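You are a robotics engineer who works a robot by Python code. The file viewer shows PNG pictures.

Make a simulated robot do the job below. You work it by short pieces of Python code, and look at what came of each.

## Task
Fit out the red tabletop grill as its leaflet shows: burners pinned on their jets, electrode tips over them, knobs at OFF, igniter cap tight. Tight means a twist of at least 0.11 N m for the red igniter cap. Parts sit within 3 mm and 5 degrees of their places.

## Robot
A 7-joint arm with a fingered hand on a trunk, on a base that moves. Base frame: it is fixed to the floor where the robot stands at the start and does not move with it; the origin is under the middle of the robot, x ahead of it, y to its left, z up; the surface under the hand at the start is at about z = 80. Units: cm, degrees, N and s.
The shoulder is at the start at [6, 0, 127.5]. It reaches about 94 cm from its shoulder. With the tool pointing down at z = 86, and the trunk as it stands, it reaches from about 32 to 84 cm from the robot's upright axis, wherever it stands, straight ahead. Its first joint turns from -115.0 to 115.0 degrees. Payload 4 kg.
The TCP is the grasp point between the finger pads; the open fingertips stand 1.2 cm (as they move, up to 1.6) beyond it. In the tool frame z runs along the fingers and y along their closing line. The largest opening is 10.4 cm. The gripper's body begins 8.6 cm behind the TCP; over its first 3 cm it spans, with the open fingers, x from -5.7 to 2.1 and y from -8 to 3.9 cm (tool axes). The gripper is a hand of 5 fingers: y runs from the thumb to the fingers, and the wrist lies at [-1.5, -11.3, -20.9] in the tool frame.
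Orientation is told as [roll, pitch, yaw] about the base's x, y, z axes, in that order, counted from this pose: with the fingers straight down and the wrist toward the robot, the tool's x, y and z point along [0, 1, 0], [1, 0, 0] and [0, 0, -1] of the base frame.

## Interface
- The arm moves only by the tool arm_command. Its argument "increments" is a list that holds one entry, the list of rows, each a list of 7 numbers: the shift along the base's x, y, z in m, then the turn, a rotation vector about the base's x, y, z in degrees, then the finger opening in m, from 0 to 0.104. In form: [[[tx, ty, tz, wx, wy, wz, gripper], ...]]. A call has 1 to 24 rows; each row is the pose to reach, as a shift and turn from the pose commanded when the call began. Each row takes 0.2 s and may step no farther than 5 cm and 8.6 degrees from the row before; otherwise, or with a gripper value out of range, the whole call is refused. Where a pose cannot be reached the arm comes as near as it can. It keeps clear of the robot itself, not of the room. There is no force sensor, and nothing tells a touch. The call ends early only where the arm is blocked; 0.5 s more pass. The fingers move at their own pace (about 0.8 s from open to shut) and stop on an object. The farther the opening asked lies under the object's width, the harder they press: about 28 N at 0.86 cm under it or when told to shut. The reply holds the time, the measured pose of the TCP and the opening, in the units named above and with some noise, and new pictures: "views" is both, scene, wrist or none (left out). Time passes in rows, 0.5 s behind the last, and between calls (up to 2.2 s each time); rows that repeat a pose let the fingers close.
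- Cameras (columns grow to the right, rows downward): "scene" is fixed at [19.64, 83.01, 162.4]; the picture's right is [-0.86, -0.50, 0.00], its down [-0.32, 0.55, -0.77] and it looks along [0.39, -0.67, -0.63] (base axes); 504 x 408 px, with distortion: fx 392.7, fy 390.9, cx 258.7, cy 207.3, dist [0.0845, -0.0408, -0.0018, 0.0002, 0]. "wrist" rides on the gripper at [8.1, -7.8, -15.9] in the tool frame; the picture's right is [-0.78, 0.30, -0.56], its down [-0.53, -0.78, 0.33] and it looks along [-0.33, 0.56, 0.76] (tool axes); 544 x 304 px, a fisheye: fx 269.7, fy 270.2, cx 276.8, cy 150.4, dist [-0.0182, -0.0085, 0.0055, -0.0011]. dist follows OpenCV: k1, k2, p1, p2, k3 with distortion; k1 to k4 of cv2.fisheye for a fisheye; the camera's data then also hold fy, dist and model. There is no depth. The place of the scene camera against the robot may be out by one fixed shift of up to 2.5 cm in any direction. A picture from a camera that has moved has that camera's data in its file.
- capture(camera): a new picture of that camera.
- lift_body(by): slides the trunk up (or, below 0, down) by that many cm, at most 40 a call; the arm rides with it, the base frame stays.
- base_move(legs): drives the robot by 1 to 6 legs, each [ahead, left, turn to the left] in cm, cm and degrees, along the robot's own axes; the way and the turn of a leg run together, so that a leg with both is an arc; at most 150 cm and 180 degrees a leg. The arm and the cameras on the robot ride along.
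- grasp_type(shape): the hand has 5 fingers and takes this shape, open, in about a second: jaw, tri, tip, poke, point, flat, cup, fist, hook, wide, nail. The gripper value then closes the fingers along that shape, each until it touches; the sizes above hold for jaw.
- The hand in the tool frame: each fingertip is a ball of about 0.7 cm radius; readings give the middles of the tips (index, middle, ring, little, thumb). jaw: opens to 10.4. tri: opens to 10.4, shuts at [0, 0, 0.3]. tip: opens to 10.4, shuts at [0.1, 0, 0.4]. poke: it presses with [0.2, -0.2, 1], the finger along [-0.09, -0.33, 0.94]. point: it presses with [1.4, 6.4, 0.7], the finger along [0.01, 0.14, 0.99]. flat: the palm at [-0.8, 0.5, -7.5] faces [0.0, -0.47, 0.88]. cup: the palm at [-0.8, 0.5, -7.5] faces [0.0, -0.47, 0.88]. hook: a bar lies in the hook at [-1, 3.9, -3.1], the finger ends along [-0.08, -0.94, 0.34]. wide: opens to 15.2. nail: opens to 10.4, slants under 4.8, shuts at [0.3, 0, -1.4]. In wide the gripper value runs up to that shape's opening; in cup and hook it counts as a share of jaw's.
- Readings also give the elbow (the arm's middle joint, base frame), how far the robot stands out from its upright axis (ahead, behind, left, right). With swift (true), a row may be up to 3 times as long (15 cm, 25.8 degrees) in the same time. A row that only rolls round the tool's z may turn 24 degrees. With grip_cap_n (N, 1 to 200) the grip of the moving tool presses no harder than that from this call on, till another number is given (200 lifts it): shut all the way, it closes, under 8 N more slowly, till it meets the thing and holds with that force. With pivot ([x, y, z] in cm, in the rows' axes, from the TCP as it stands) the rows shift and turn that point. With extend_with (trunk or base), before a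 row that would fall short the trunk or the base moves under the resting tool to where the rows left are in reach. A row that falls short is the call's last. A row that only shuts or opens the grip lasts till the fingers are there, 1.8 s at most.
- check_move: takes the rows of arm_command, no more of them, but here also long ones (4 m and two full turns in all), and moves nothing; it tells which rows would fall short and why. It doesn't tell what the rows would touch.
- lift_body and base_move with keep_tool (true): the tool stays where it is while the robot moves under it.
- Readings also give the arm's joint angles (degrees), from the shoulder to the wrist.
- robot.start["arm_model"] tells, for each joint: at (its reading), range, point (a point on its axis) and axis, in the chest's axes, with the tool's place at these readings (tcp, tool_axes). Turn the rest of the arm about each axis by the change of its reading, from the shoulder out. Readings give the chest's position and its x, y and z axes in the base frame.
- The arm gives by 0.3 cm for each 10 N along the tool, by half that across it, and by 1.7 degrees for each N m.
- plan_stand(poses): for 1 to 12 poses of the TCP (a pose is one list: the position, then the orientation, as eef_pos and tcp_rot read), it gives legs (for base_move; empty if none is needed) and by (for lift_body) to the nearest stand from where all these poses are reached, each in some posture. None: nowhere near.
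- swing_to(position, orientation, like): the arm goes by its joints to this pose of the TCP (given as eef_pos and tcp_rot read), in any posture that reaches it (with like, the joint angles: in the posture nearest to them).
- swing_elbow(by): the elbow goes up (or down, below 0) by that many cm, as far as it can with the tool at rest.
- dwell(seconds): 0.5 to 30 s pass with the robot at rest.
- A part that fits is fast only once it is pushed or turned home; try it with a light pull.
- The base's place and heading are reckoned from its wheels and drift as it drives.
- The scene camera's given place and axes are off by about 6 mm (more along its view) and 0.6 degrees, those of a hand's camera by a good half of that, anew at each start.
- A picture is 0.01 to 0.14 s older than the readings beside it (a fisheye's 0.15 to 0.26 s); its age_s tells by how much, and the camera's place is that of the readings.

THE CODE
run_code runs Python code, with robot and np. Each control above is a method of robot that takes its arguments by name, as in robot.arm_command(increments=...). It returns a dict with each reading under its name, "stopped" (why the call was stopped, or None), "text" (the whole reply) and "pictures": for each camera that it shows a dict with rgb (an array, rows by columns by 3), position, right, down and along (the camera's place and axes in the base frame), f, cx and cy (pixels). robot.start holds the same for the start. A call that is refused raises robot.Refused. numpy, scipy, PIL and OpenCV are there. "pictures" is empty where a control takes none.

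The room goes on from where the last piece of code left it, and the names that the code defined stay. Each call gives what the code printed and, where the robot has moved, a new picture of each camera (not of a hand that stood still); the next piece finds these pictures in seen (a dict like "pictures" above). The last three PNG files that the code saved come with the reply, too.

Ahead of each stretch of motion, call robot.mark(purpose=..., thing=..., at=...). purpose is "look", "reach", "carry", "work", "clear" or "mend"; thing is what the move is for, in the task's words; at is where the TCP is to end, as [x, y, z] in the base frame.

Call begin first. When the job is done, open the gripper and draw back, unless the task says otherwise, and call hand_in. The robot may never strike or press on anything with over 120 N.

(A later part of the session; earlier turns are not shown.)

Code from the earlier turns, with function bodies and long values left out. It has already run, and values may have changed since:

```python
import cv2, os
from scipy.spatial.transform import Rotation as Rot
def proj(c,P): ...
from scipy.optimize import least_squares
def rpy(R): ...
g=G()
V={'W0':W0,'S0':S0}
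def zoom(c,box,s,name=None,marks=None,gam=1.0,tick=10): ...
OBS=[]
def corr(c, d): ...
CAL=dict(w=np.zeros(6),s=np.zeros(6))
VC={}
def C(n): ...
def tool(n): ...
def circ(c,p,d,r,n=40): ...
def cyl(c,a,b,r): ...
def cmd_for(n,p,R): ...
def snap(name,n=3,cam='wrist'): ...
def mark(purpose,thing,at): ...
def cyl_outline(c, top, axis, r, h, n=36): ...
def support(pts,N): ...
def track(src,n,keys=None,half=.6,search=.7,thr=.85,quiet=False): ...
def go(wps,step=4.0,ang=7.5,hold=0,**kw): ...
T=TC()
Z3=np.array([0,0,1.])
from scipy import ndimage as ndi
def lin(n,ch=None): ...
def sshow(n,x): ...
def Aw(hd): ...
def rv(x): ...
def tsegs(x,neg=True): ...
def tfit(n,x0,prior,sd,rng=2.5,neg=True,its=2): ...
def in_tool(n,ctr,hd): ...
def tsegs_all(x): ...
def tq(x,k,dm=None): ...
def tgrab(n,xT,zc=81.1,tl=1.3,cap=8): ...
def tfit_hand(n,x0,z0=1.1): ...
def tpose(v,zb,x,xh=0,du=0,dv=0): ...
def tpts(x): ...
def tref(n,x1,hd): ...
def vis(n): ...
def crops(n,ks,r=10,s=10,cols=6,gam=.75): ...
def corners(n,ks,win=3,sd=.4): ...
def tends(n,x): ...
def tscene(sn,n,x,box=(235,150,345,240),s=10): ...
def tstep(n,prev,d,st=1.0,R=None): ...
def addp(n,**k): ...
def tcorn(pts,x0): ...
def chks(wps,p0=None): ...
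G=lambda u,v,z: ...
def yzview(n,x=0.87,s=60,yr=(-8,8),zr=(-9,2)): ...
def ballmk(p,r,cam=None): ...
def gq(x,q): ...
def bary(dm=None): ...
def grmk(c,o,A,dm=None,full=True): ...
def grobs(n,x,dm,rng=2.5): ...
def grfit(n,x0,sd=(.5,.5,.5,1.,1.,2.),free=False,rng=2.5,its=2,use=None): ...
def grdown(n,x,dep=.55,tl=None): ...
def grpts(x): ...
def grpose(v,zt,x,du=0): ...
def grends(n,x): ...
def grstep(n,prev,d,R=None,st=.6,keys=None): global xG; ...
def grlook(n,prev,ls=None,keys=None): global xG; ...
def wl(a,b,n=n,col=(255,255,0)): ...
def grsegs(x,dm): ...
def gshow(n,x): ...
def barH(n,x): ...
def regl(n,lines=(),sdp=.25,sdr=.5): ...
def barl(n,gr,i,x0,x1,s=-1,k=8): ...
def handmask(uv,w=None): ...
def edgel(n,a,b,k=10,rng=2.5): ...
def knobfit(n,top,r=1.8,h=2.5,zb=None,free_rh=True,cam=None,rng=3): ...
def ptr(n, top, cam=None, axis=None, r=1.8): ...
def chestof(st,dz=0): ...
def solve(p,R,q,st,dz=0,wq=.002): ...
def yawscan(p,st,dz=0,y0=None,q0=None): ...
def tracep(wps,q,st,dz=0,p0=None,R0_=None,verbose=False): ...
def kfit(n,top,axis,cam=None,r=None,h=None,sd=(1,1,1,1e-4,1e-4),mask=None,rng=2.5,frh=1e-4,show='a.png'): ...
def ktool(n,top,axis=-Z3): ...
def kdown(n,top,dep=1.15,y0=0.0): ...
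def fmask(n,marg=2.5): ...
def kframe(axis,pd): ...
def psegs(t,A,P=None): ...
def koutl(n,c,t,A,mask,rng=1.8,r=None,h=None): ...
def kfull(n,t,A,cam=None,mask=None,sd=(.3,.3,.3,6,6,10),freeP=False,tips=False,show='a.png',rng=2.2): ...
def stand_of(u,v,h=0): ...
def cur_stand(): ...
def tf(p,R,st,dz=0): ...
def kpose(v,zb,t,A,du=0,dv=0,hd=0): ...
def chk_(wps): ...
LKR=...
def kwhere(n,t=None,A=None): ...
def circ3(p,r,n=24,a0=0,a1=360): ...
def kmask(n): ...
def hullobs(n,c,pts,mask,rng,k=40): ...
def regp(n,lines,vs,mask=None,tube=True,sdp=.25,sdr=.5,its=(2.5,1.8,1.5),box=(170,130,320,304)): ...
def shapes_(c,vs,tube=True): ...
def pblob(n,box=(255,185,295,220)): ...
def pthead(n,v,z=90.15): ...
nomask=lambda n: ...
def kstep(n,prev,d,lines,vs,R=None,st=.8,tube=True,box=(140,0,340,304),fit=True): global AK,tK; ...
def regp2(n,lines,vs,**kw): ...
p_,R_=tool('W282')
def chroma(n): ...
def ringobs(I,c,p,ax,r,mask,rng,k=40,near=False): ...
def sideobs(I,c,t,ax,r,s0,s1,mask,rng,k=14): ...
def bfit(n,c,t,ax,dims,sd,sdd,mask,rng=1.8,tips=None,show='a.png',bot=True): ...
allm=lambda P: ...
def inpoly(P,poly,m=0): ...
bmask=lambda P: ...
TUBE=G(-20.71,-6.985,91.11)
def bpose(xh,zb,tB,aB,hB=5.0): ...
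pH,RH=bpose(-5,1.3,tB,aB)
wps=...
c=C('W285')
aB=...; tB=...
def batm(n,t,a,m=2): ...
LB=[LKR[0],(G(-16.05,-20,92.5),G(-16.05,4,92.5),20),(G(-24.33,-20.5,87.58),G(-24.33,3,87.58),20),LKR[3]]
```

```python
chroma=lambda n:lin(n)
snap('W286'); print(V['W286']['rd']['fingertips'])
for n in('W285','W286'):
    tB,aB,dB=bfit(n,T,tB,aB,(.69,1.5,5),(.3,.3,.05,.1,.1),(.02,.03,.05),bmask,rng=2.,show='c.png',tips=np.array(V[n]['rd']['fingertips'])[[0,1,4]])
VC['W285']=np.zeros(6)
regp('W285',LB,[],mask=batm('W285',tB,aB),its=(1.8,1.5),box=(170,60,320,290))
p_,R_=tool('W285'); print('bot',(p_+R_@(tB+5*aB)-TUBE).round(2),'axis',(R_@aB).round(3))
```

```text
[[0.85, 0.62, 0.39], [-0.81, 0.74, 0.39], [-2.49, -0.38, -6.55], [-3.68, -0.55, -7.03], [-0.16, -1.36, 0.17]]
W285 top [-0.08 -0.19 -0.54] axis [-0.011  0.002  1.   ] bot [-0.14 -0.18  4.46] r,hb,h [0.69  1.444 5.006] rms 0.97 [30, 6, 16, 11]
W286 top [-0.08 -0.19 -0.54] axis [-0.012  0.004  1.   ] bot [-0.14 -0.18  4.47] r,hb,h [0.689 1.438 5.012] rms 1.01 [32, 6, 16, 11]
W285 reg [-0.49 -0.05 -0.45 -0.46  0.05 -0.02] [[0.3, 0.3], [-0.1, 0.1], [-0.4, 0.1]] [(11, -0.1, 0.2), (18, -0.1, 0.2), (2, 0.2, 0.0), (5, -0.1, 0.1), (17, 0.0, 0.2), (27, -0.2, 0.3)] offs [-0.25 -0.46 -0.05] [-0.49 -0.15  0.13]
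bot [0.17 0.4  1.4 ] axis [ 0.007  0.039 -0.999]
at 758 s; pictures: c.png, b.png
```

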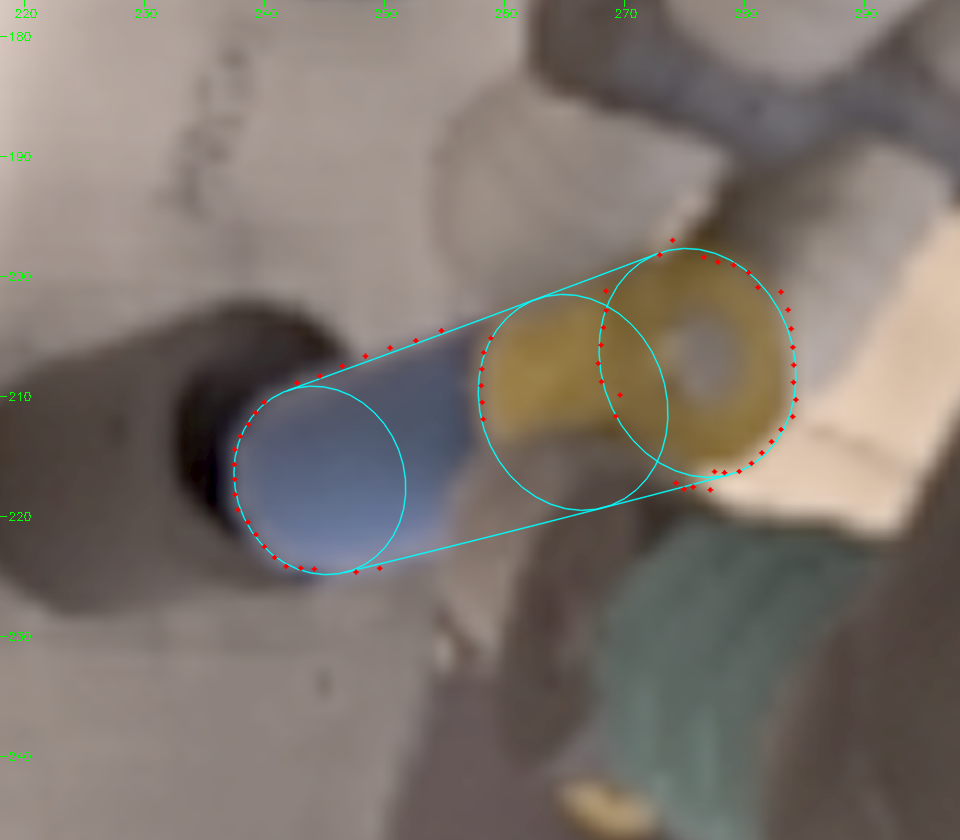

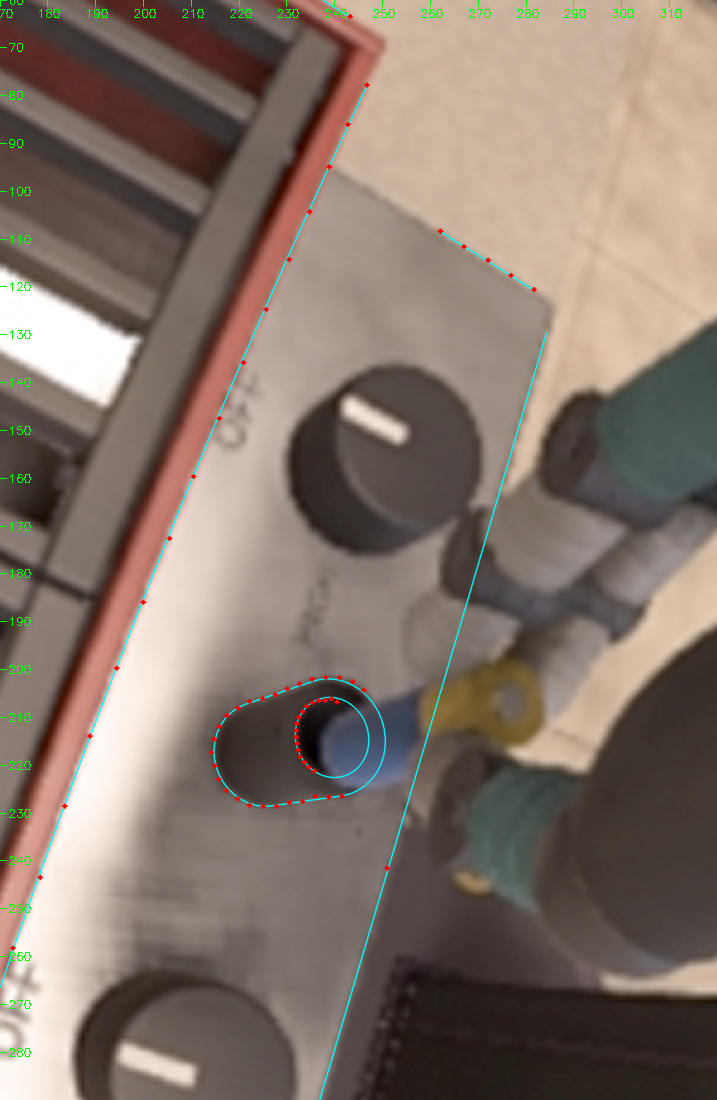

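```python
def sreg(n):
    base=corr(V[n],CAL['s']); x=np.zeros(6); I=lin(n)
    for it in range(4):
        c=corr(base,x); sh=shapes_(c,[],True); ho={k:hullobs(n,c,p,allm,2 if (it<2 and k=='tube') else 1.3,40) for k,p in sh.items()}
        def f(y):
            s2=shapes_(corr(base,np.r_[y[:3],0,0,0]),[],True); return np.r_[np.concatenate([(support(s2[k],N)-(E*N).sum(1)+y[3+i])/.3 for i,(k,(E,N)) in enumerate(ho.items())]),y[:3]/.5,y[3:]/.5]
        r=least_squares(f,np.r_[x[:3],0,0],loss='soft_l1'); x=np.r_[r.x[:3],0,0,0]
    print(r.x.round(2),np.sqrt((r.fun**2).mean()).round(2)); return x
xs=sreg('S284'); VC['S284']=xs; VC['S285']=xs
def sbat(n,t,a,show='a.png'):
    c=C(n); im=V[n]['rgb'].astype(float); bl=im[...,2]-im[...,0]
    e=np.cross(a,t-c['position']); e/=np.linalg.norm(e); e*=np.sign(e[0]); out=[]
    for s in np.arange(2.2,4.9,.35):
        ds=np.arange(-1.5,1.51,.05); P=proj(c,t+a*s+ds[:,None]*e); pr=ndi.map_coordinates(bl,[P[:,1],P[:,0]],order=3); pk=pr.max(); i=pr.argmax()
        lb,rb=pr[:5].mean(),pr[-5:].mean()
        l=np.interp((lb+pk)/2,np.maximum.accumulate(pr[:i+1]),ds[:i+1]); r_=np.interp((rb+pk)/2,np.maximum.accumulate(pr[i:][::-1]),ds[i:][::-1]); out.append((s,(l+r_)/2,r_-l,lb,pk,rb))
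    print('e',e.round(2)); print(np.round(out,2))
    zoom(V[n],(340,210,370,245),28,show,gam=.6,tick=5,marks=cyl(c,t,t+5*a,.69)+cyl(c,TUBE,TUBE-3.53*Z3,1.135)+[circ(c,TUBE,Z3,.775)])
sbat('S285',p_+R_@tB,R_@aB)
```

```text
[0.15 0.2  0.54 0.31 0.03] 0.92
e [0.98 0.2  0.01]
[[  2.2    0.2    1.31 -20.83   9.33 -22.64]
 [  2.55  -0.03   1.3  -23.21  29.55 -25.88]
 [  2.9   -0.05   1.25 -24.66  42.02 -26.62]
 [  3.25  -0.04   1.25 -24.78  45.69 -26.54]
 [  3.6   -0.04   1.27 -23.84  47.76 -26.21]
 [  3.95  -0.04   1.26 -22.14  49.84 -24.7 ]
 [  4.3   -0.04   1.26 -20.22  53.02 -23.34]
 [  4.65  -0.04   1.25 -19.08  54.74 -22.94]]
at 758 s; pictures: a.png
```

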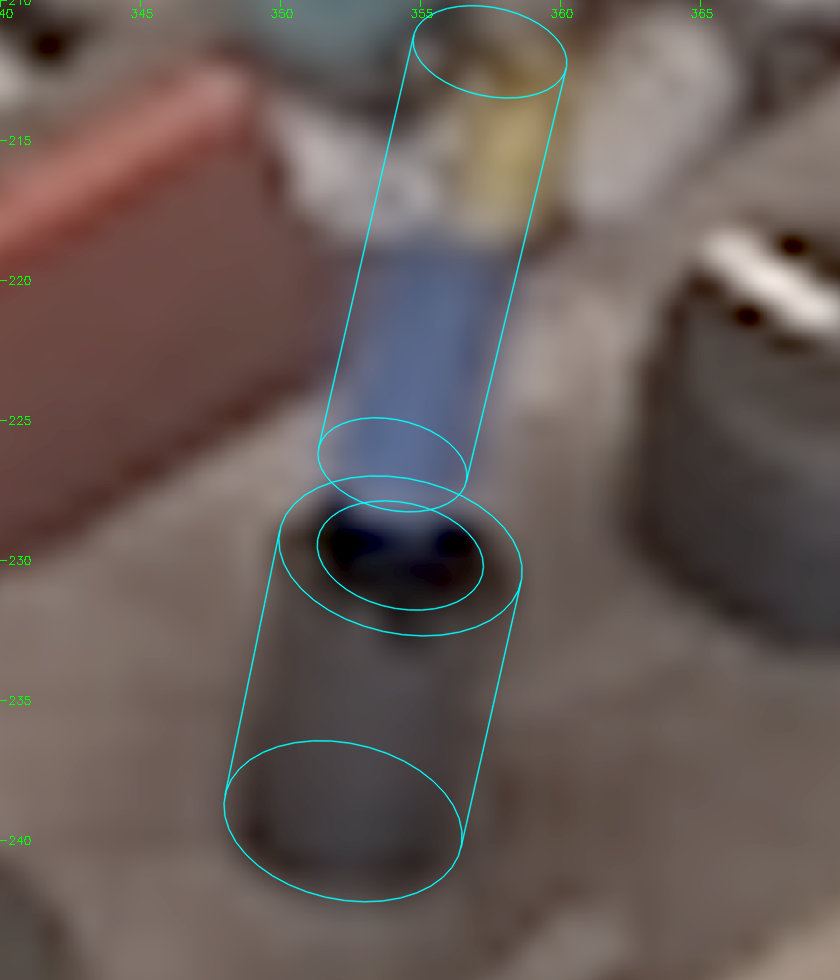

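```python
def balign(n,zb,extra=(0,0)):
    p_,R_=tool(n); a=R_@aB; Rn=Rot.from_rotvec(np.cross(a,-Z3)).as_matrix()@R_
    pn=TUBE+zb*Z3+np.r_[extra,0]-Rn@(tB+5*aB); return cmd_for(n,pn,Rn)
pc,Rc=balign('W285',.35,(.035,.01)); print(pc,rpy(Rc))
go([(pc,Rc,0.)],step=.6,hold=1)
snap('W287'); snap('S287',8,'scene'); VC['S287']=xs; VC['W287']=VC['W285'].copy(); print(V['W287']['rd']['fingertips'])
def bcheck(n,s):
    global tB,aB,dB
    tB,aB,dB=bfit(n,T,tB,aB,(.69,1.45,5),(.3,.3,.05,.1,.1),(.02,.03,.05),bmask,rng=2.,show='c.png',tips=np.array(V[n]['rd']['fingertips'])[[0,1,4]])
    regp(n,LB,[],mask=batm(n,tB,aB),its=(2.5,1.8,1.5),box=(170,60,320,290))
    p_,R_=tool(n); print('bot',(p_+R_@(tB+5*aB)-TUBE).round(2),'axis',(R_@aB).round(3))
    sbat(s,p_+R_@tB,R_@aB)
track('W285','W287'); bcheck('W287','S287')
```

```text
[34.841  1.186 95.868] [   1.025   -0.153 -116.823]
t 759.3 pos [34.69  1.14 95.72] rot [   1.1    0.  -116.7] w 0.63 | cmd [34.84  1.19 95.87] [   1.    -0.2 -116.8] | q [-55.0, 61.8, -42.1, 131.1, 16.5, 15.9, 104.2] 
[[0.85, 0.62, 0.39], [-0.81, 0.74, 0.39], [-2.49, -0.38, -6.55], [-3.68, -0.55, -7.03], [0.01, -1.35, 0.16]]
tracked {'rimFR': 0.99, 'panFR': 0.95, 'tube': 0.9}
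W287 top [-0.06 -0.18 -0.54] axis [-0.015  0.005  1.   ] bot [-0.13 -0.16  4.47] r,hb,h [0.687 1.433 5.007] rms 1.01 [29, 6, 16, 10]
W287 reg [-0.01  0.42 -0.17  0.53 -0.93 -0.18] [[0.9, 0.3], [1.2, 0.5], [2.5, 3.7]] [(11, -0.0, 0.1), (10, 0.1, 1.2), (3, 0.7, 0.1), (3, 0.1, 0.1), (12, 0.1, 0.3), (28, 0.1, 0.3)] offs [-0.04 -0.36  0.23] [ 0.2   0.73 -0.78]
bot [-0.11 -0.16  0.07] axis [ 0.012 -0.011 -1.   ]
e [0.98 0.19 0.01]
[[  2.2    0.18   1.26 -19.62  21.35 -15.75]
 [  2.55   0.15   1.2  -19.54  41.87 -18.51]
 [  2.9    0.15   1.2  -18.94  49.55 -19.41]
 [  3.25   0.14   1.21 -17.23  51.36 -20.97]
 [  3.6    0.14   1.23 -16.66  53.23 -22.11]
 [  3.95   0.13   1.25 -16.2   54.54 -22.17]
 [  4.3    0.14   1.27 -16.52  55.89 -22.6 ]
 [  4.65   0.14   1.3  -16.45  56.24 -21.56]]
at 759 s; pictures: scene, wrist, c.png, b.png, a.png
```

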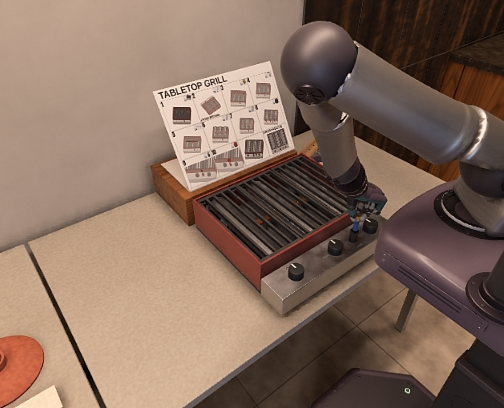

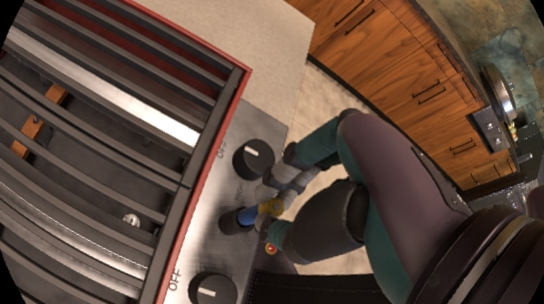

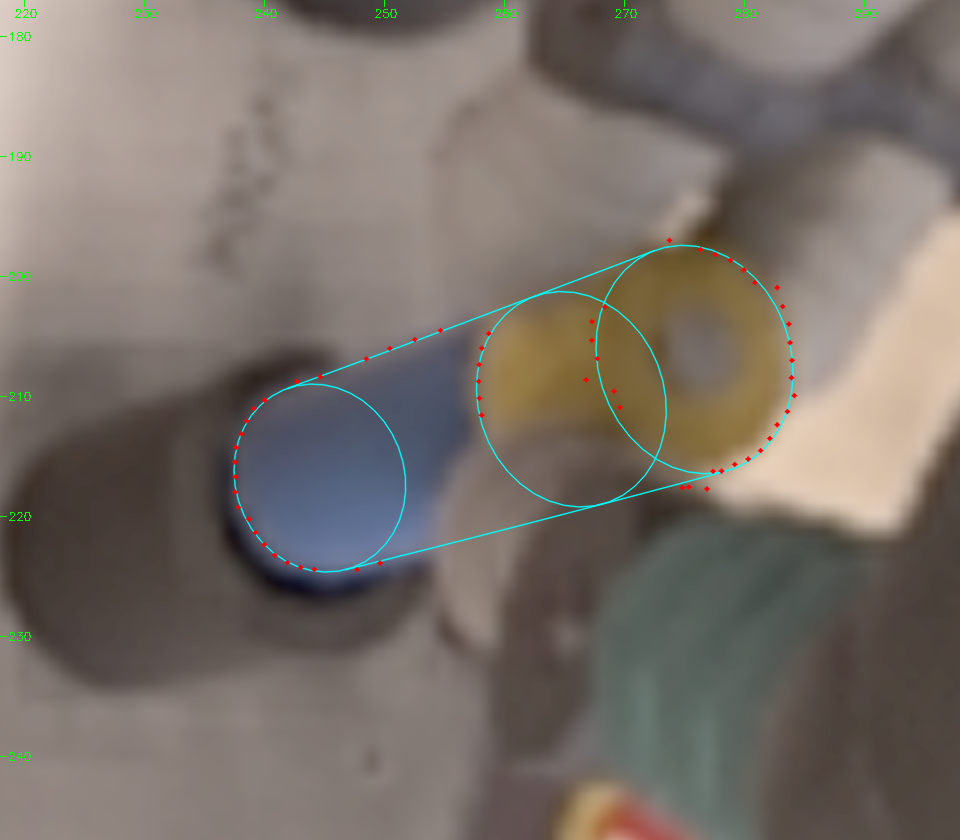

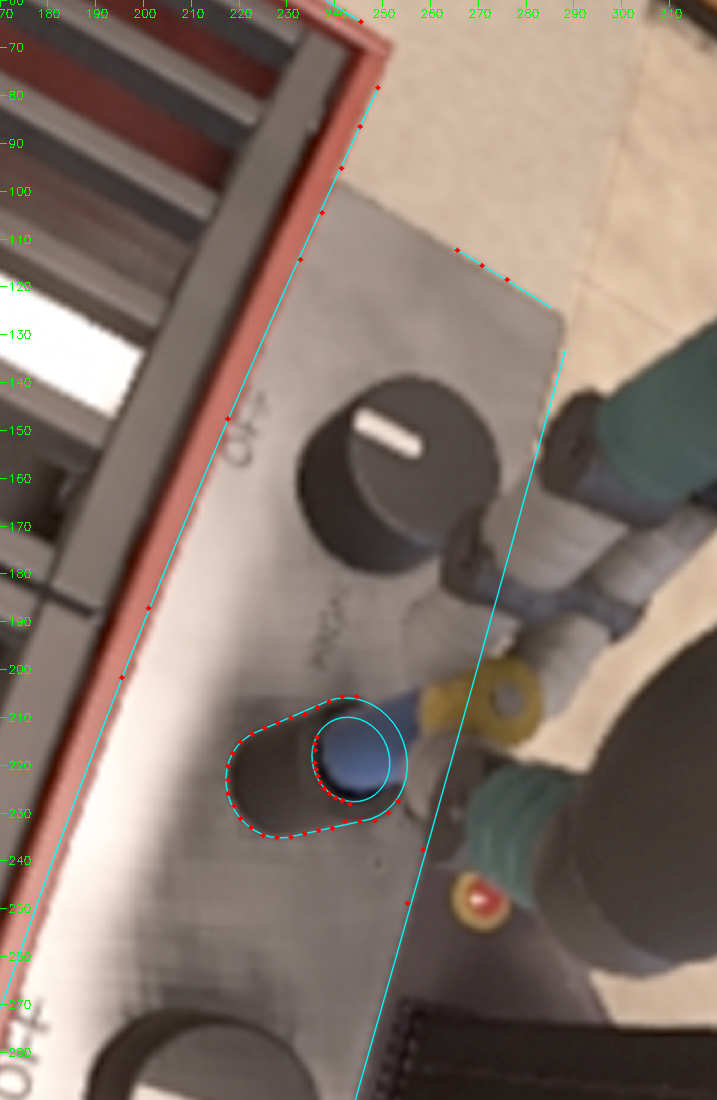

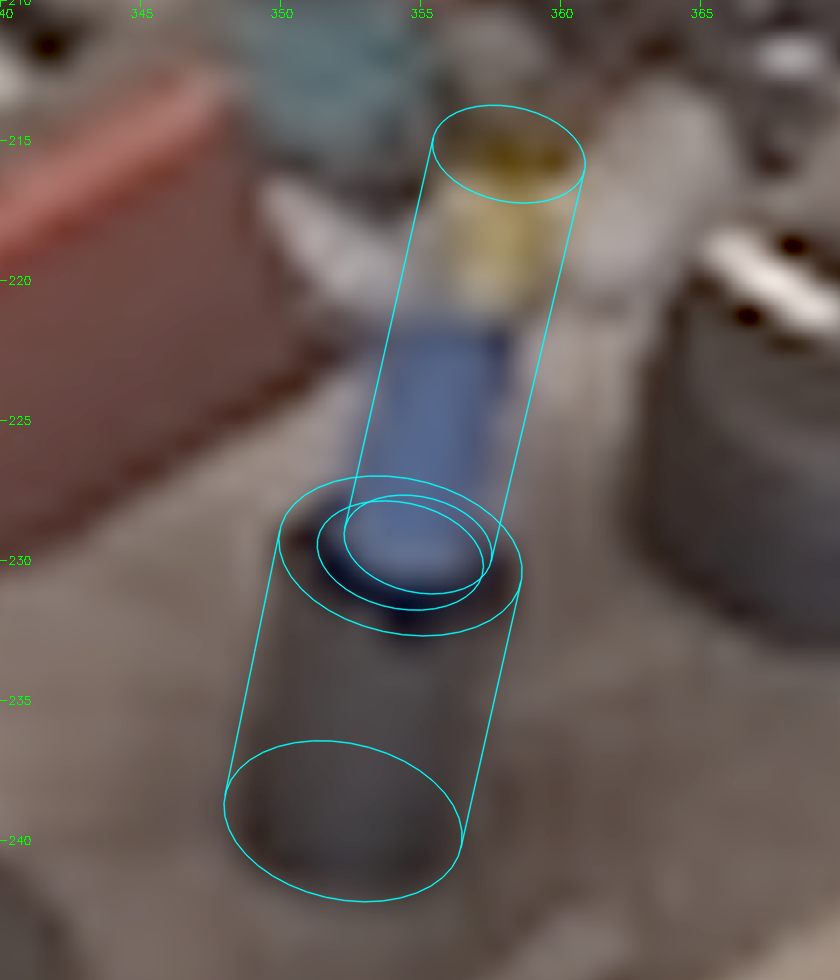

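```python
OBS[:]=[o for o in OBS if not(o[0]=='W287' and o[1]=='tube')]
addp('W287',tube=(243.6,218.8,.6)); VC['W287']=VC['W285'].copy()
regp('W287',LB,[],mask=batm('W287',tB,aB),its=(1.8,1.5,1.5),box=(170,60,320,290))
p_,R_=tool('W287'); print('bot',(p_+R_@(tB+5*aB)-TUBE).round(2),'axis',(R_@aB).round(3)); sbat('S287',p_+R_@tB,R_@aB,None)
c=C('W287'); zoom(V['W287'],(215,195,275,245),18,'c.png',gam=.45,marks=[circ(c,TUBE,Z3,.775),circ(c,TUBE,Z3,1.135),circ(T,tB+5*aB,aB,.69)])
```

```text
W287 reg [-0.38 -0.11 -0.35 -0.53 -0.02 -0.3 ] [[0.5, 0.4], [-0.1, -0.2], [0.1, 0.3]] [(11, -0.0, 0.2), (18, -0.1, 0.2), (3, 0.2, 0.1), (4, 0.0, 0.1), (11, -0.2, 0.1), (27, -0.1, 0.3)] offs [-0.24 -0.28  0.01] [-0.64 -0.05  0.02]
bot [ 0.03 -0.17  0.28] axis [-0.002  0.003 -1.   ]
e [ 0.98  0.21 -0.  ]
[[  2.2    0.38   1.11 -20.58   2.49 -16.88]
 [  2.55   0.01   1.29 -21.92  26.12 -19.87]
 [  2.9   -0.01   1.23 -21.61  44.08 -22.01]
 [  3.25  -0.01   1.23 -20.96  50.21 -22.56]
 [  3.6   -0.01   1.23 -18.56  51.63 -22.79]
 [  3.95  -0.01   1.24 -17.43  53.7  -23.18]
 [  4.3   -0.01   1.26 -16.87  54.74 -23.75]
 [  4.65   0.     1.28 -16.98  56.3  -24.22]]
at 759 s; pictures: b.png, c.png
```

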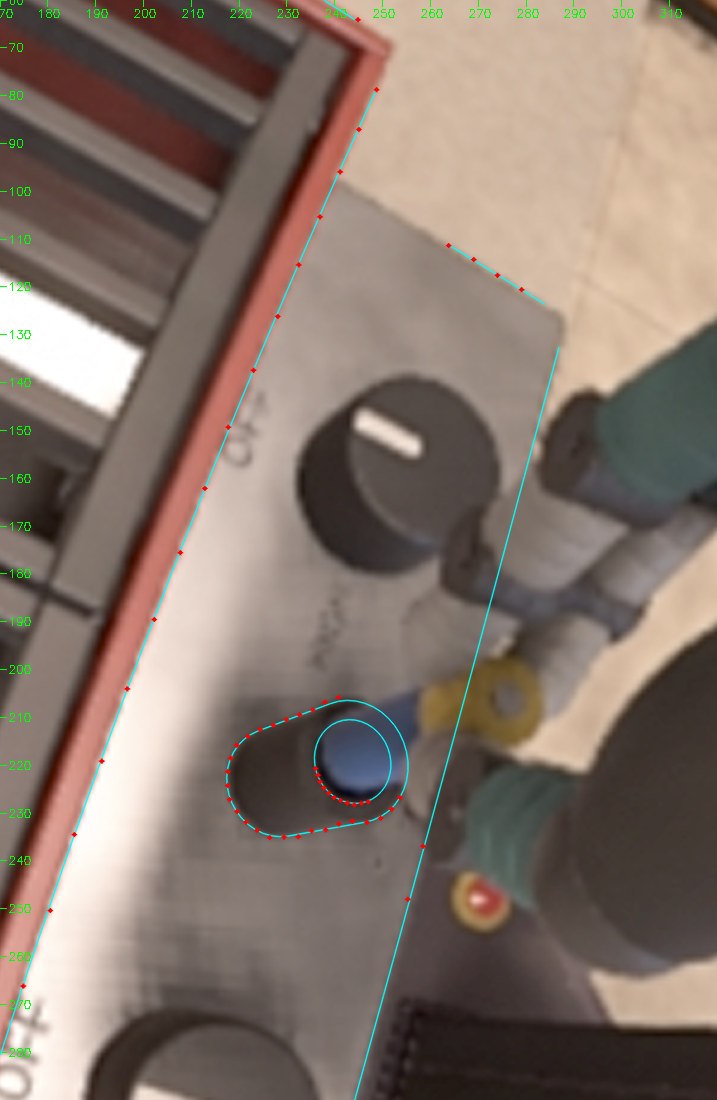

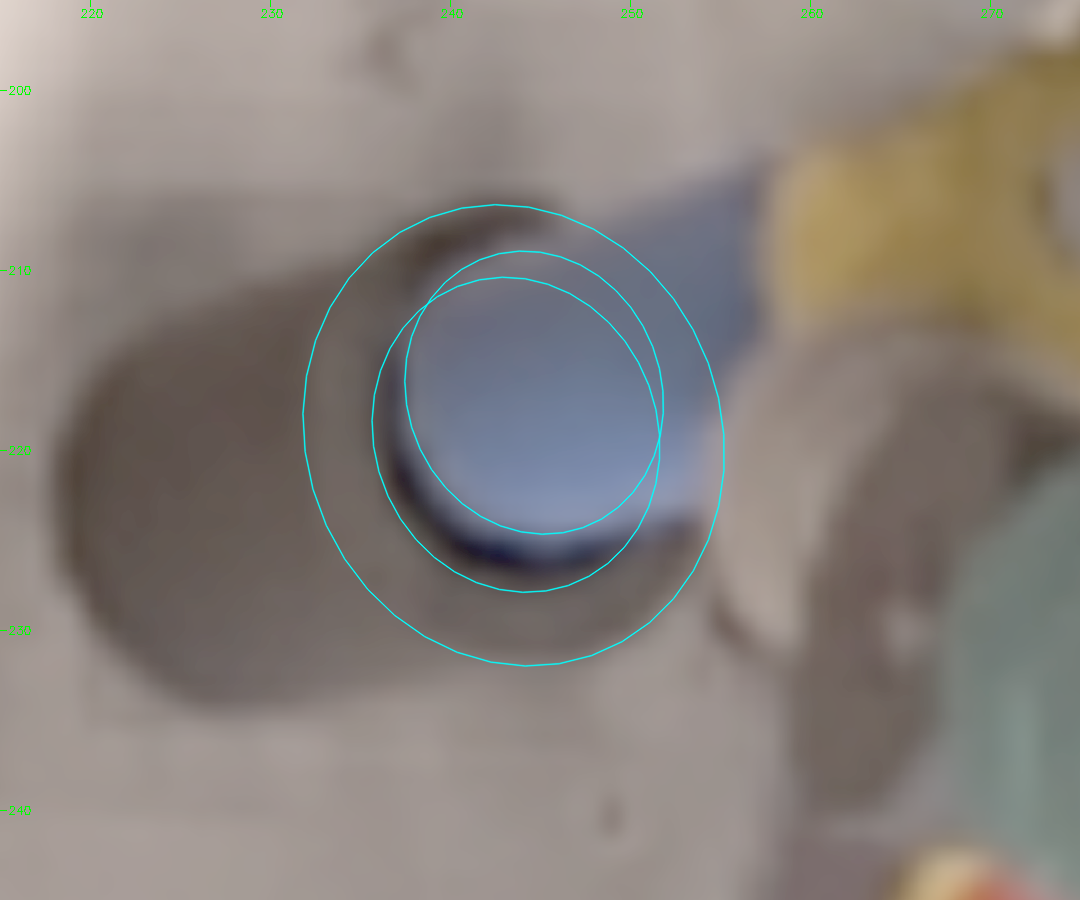

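```python
pc=g.p+[-.03,.16,-.1]
go([(pc,None,0.)],hold=1)
snap('W288'); snap('S288',8,'scene'); VC['S288']=xs
def bchk(n,s,prev,keys=('rimFR','panFR'),fit=True):
    global tB,aB,dB
    VC[n]=VC[prev].copy(); track(prev,n,keys=keys)
    if fit: tB,aB,dB=bfit(n,T,tB,aB,(.69,1.45,5),(.3,.3,.05,.1,.1),(.02,.03,.05),bmask,rng=2.,show=None,tips=np.array(V[n]['rd']['fingertips'])[[0,1,4]])
    regp(n,LB,[],mask=batm(n,tB,aB),its=(2.,1.8,1.5),box=(170,60,320,290))
    p_,R_=tool(n); print('bot',(p_+R_@(tB+5*aB)-TUBE).round(2),'axis',(R_@aB).round(3))
    if s: sbat(s,p_+R_@tB,R_@aB,None)
    c=C(n); zoom(V[n],(215,190,295,245),14,'c.png',gam=.45,marks=[circ(c,TUBE,Z3,.775),circ(c,TUBE,Z3,1.135),circ(T,tB+5*aB,aB,.69),circ(T,tB,aB,.69)])
bchk('W288','S288','W287')
```

```text
t 760.0 pos [34.65  1.18 95.68] rot [   1.1    0.  -116.7] w 0.63 | cmd [34.81  1.35 95.77] [   1.    -0.2 -116.8] | q [-55.1, 62.1, -41.9, 131.0, 16.6, 15.9, 104.3] 
tracked {'rimFR': 0.99, 'panFR': 0.99}
W288 top [-0.05 -0.19 -0.53] axis [-0.02   0.008  1.   ] bot [-0.15 -0.15  4.47] r,hb,h [0.692 1.417 5.011] rms 0.93 [28, 6, 16, 10]
W288 reg [-0.43 -0.01 -0.25 -0.26  0.03 -0.18] [[0.5, 0.3], [-0.2, -0.4]] [(10, -0.0, 0.2), (18, -0.1, 0.1), (3, 0.3, 0.1), (4, -0.1, 0.1), None, (28, -0.2, 0.3)] offs [-0.24 -0.23  0.01] [-0.35 -0.06  0.04]
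bot [-0.02 -0.09  0.18] axis [-0.008 -0.003 -1.   ]
e [ 0.98  0.21 -0.01]
[[  2.2    0.43   1.12 -19.8    2.01 -16.08]
 [  2.55   0.01   1.25 -21.67  25.11 -18.94]
 [  2.9    0.     1.22 -21.23  41.38 -21.55]
 [  3.25   0.01   1.24 -20.26  47.07 -22.49]
 [  3.6    0.01   1.22 -18.83  50.38 -22.06]
 [  3.95   0.02   1.25 -18.22  52.5  -22.94]
 [  4.3    0.02   1.27 -17.59  54.34 -22.55]
 [  4.65   0.04   1.3  -16.74  55.64 -23.56]]
at 760 s; pictures: scene, wrist, b.png, c.png
```

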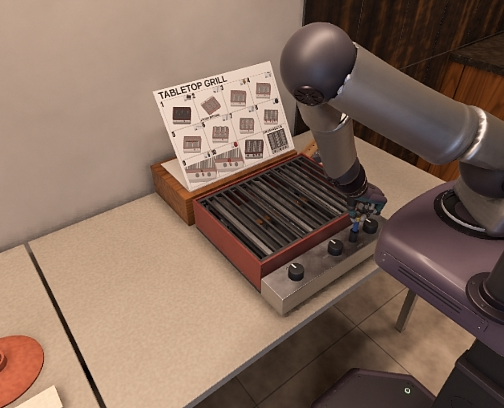

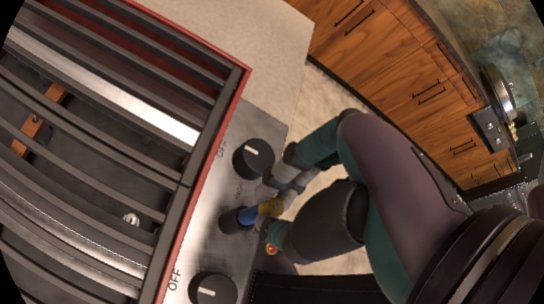

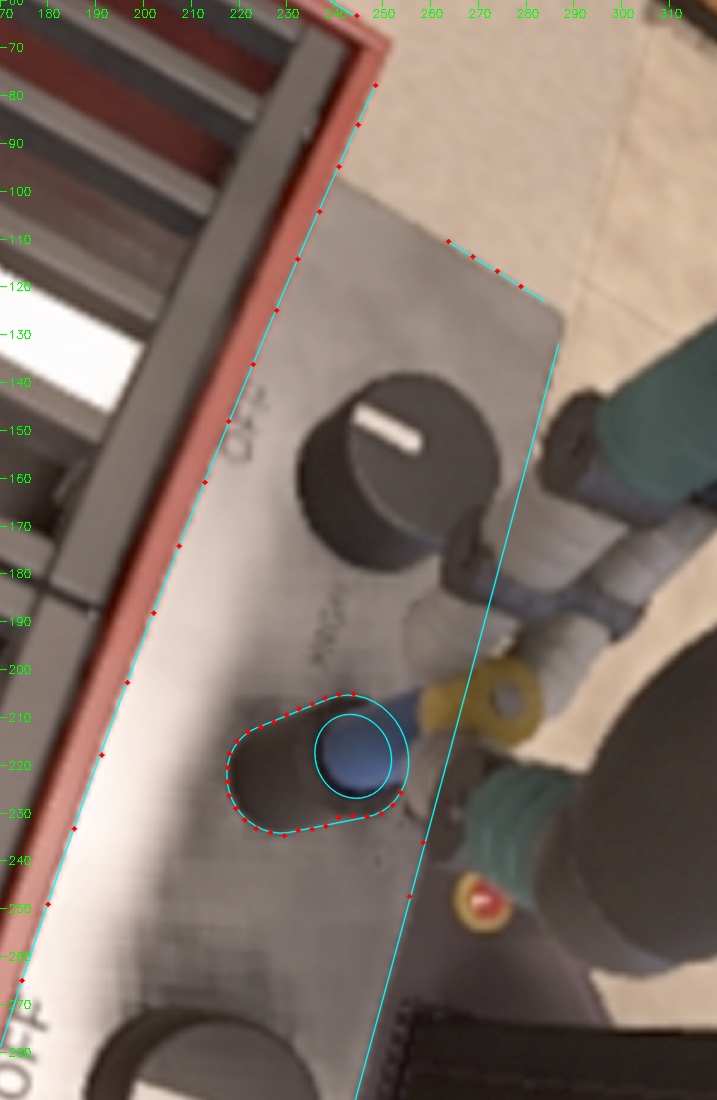

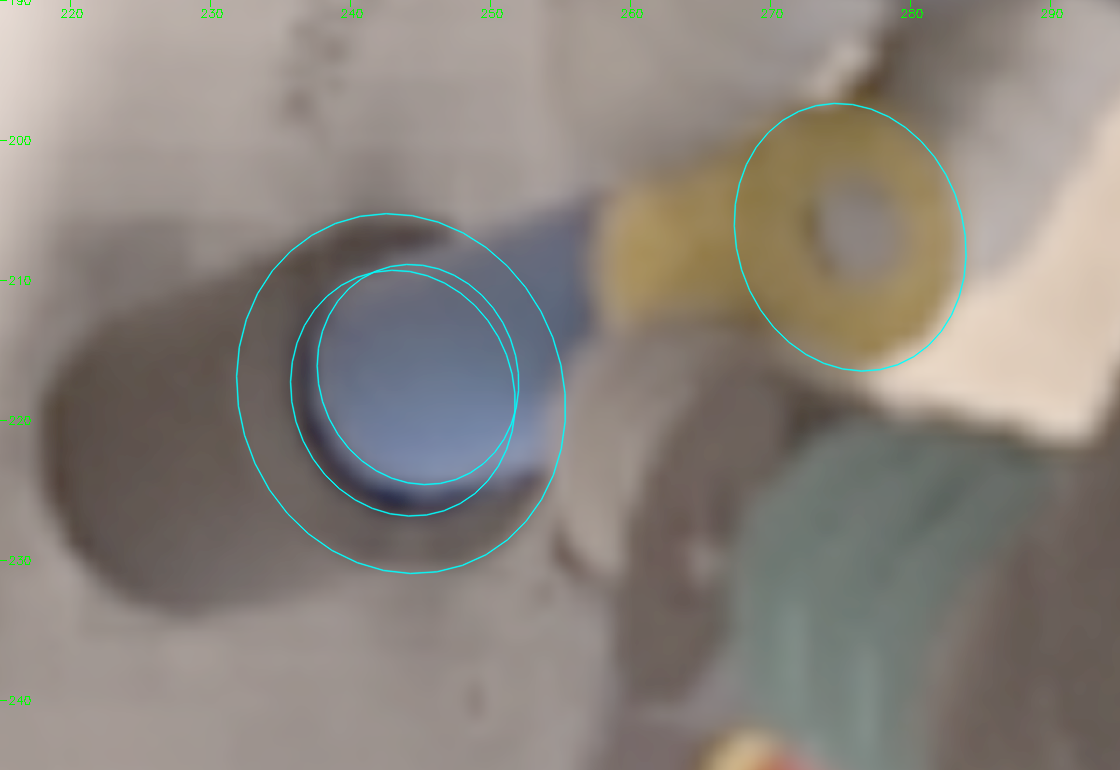

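```python
p0=g.p.copy()
go([(p0+[0,.08,-.04],None,0.),(p0+[0,.08,-.3],None,0.),(p0+[0,.08,-.6],None,0.)],hold=1)
snap('W289'); snap('S289',8,'scene'); VC['S289']=xs; print(g.last['fingertips'])
bchk('W289','S289','W288',fit=False)
```

```text
t 761.1 pos [34.67  1.41 95.04] rot [   1.1    0.  -116.7] w 0.63 | cmd [34.81  1.43 95.17] [   1.    -0.2 -116.8] | q [-54.9, 63.1, -41.1, 130.5, 17.2, 15.4, 104.7] 
[[0.85, 0.62, 0.39], [-0.81, 0.74, 0.39], [-2.49, -0.38, -6.55], [-3.68, -0.55, -7.03], [0.01, -1.35, 0.16]]
tracked {'rimFR': 0.99, 'panFR': 0.96}
W289 reg [-0.48  0.04 -0.37 -0.21  0.07 -0.11] [[0.5, 0.3], [-0.5, -0.7]] [(10, -0.0, 0.2), (18, -0.1, 0.3), (2, 0.2, 0.3), (4, -0.0, 0.1), None, (27, -0.2, 0.3)] offs [-0.26 -0.26 -0.02] [-0.27 -0.07  0.07]
bot [ 0.01  0.01 -0.39] axis [-0.008 -0.004 -1.   ]
e [ 0.98  0.21 -0.01]
[[  2.2    0.37   0.98 -20.14   6.02 -13.44]
 [  2.55   0.03   1.22 -19.84  30.43 -16.9 ]
 [  2.9    0.02   1.22 -18.46  47.55 -19.56]
 [  3.25   0.03   1.22 -17.63  53.32 -21.76]
 [  3.6    0.04   1.25 -16.87  55.03 -23.97]
 [  3.95   0.04   1.3  -16.78  55.47 -22.82]
 [  4.3    0.05   1.36 -16.55  55.14 -21.81]
 [  4.65   0.05   1.37 -15.56  52.57 -20.41]]
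at 761 s; pictures: scene, wrist, b.png, c.png
```

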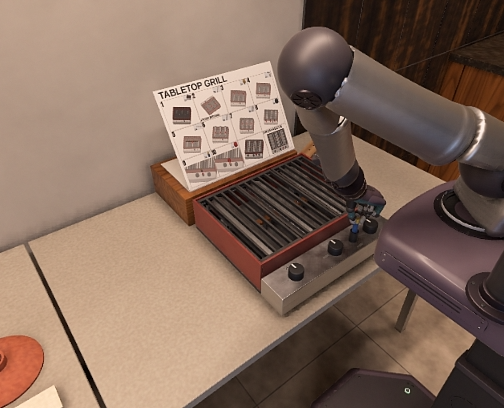

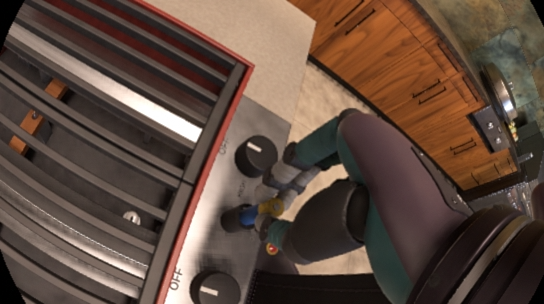

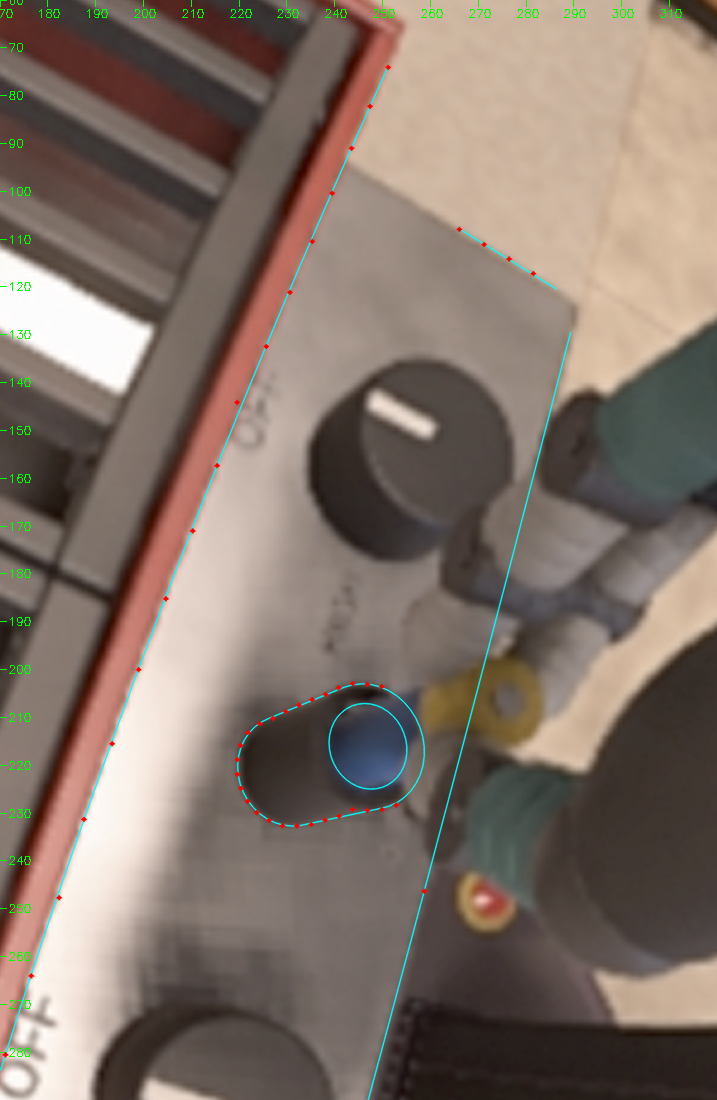

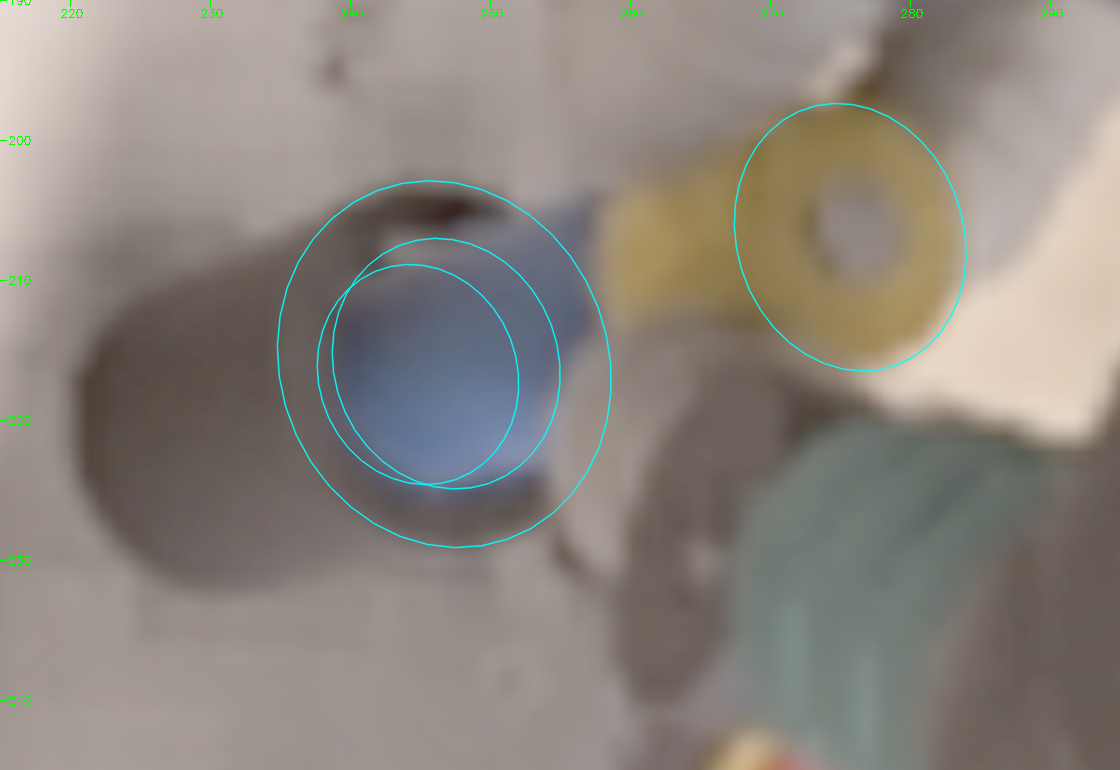

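```python
p0=g.p.copy()
go([(p0+[-.03,0,-2.75],None,0.)],step=.6,hold=1)
snap('W290'); print(g.last['fingertips'])
bchk('W290',None,'W289',fit=False)
```

```text
t 762.7 pos [34.78  1.34 92.28] rot [   1.1   -0.1 -116.7] w 0.63 | cmd [34.78  1.43 92.42] [   1.    -0.2 -116.8] | q [-52.9, 67.7, -37.7, 128.2, 19.1, 12.8, 105.6] 
[[0.85, 0.62, 0.39], [-0.81, 0.74, 0.39], [-2.49, -0.38, -6.55], [-3.68, -0.55, -7.03], [0.01, -1.35, 0.16]]
tracked {'rimFR': 0.99, 'panFR': 0.94}
W290 reg [-0.41  0.   -0.34 -0.38  0.11 -0.09] [[0.6, 0.4], [-0.0, -0.4]] [(6, 0.0, 0.1), (17, -0.1, 0.3), (1, 0.2, 0.0), (4, 0.0, 0.1), None, (17, -0.1, 0.2)] offs [-0.37 -0.27  0.01] [-0.33 -0.14  0.08]
bot [ 0.07  0.02 -3.17] axis [-0.009 -0.003 -1.   ]
at 763 s; pictures: scene, wrist, b.png, c.png
```

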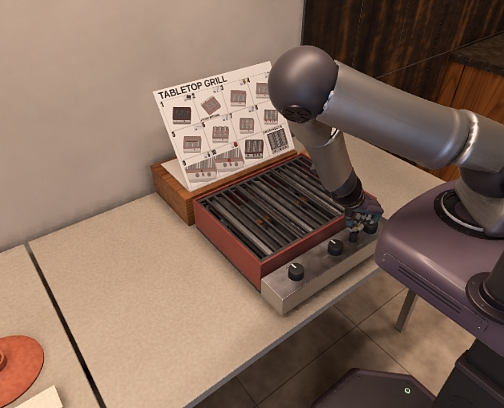

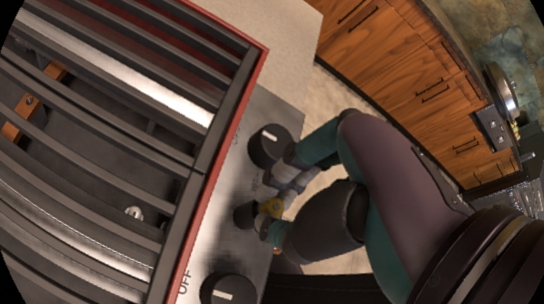

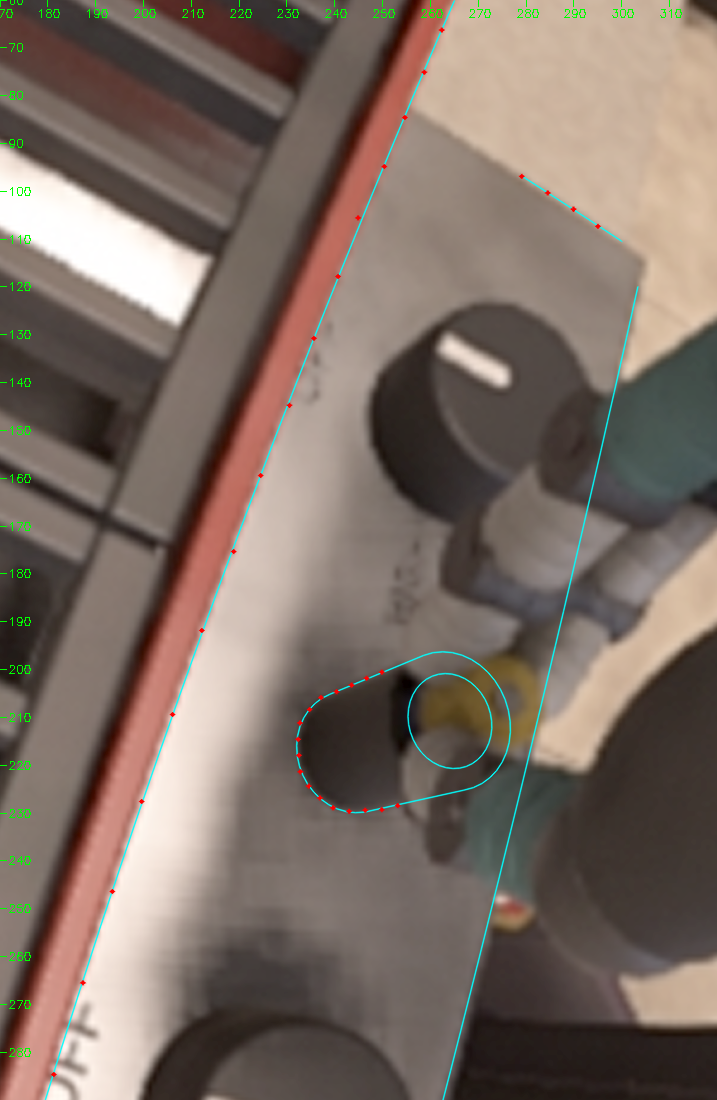

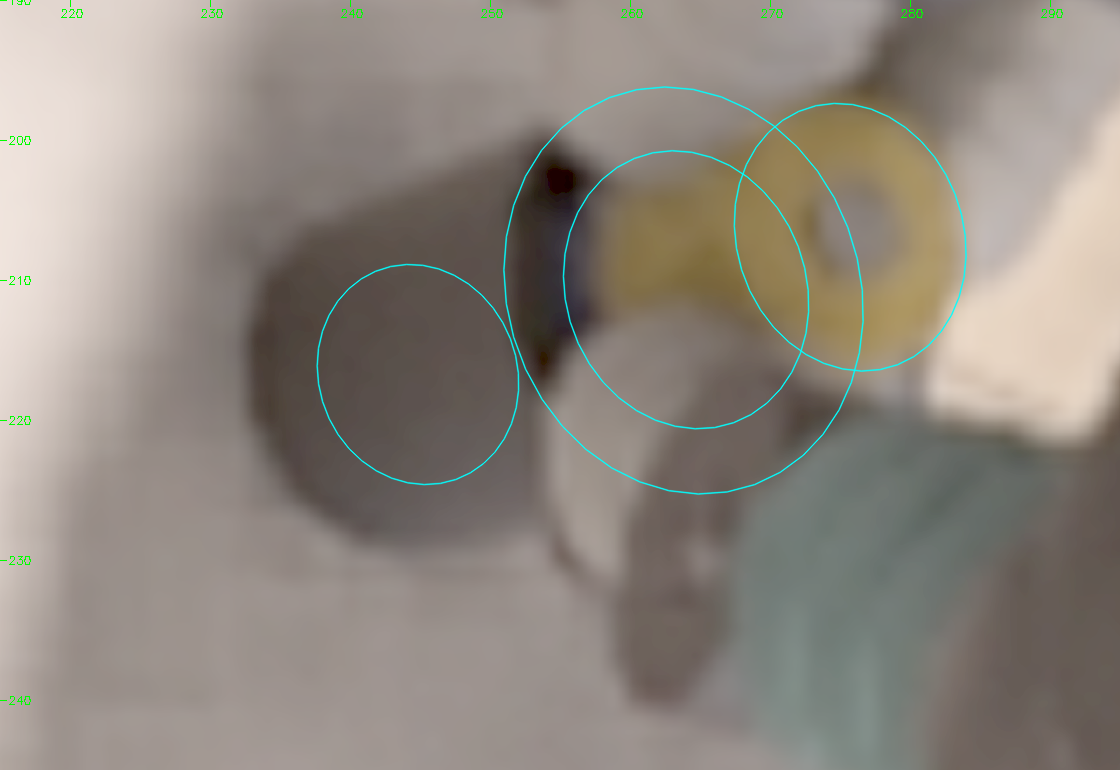

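```python
p0=g.p.copy()
go([(p0+[-.03,0,-.18],None,0.),(p0+[-.03,0,-.18],None,3.0)],hold=1)
mark('clear','battery',p0+[0,0,3])
go([(p0+[0,0,3],None,3.6)],step=1.6,hold=1)
snap('W291'); snap('S291',8,'scene'); VC['S291']=xs
n='W291'; VC[n]=VC['W289'].copy(); track('W289',n,keys=('rimFR','panFR'))
c=C(n); zoom(V[n],(205,180,295,250),12,'c.png',gam=.6,marks=[circ(c,TUBE,Z3,.775),circ(c,TUBE,Z3,1.135)])
zoom(V['S291'],(340,210,370,245),28,'a.png',gam=.6,tick=5)
```

```text
t 764.2 pos [34.7   1.41 92.2 ] rot [   1.    -0.1 -116.8] w 3.15 | cmd [34.75  1.43 92.24] [   1.    -0.2 -116.8] | q [-52.9, 68.0, -37.4, 128.2, 19.2, 12.6, 105.7] 
t 765.4 pos [34.5   1.42 95.41] rot [   1.    -0.1 -116.8] w 3.55 | cmd [34.78  1.43 95.42] [   1.    -0.2 -116.8] | q [-55.3, 62.7, -41.6, 130.8, 17.5, 15.8, 104.0] 
tracked {'rimFR': 1.0}
at 765 s; pictures: scene, wrist, c.png, a.png
```

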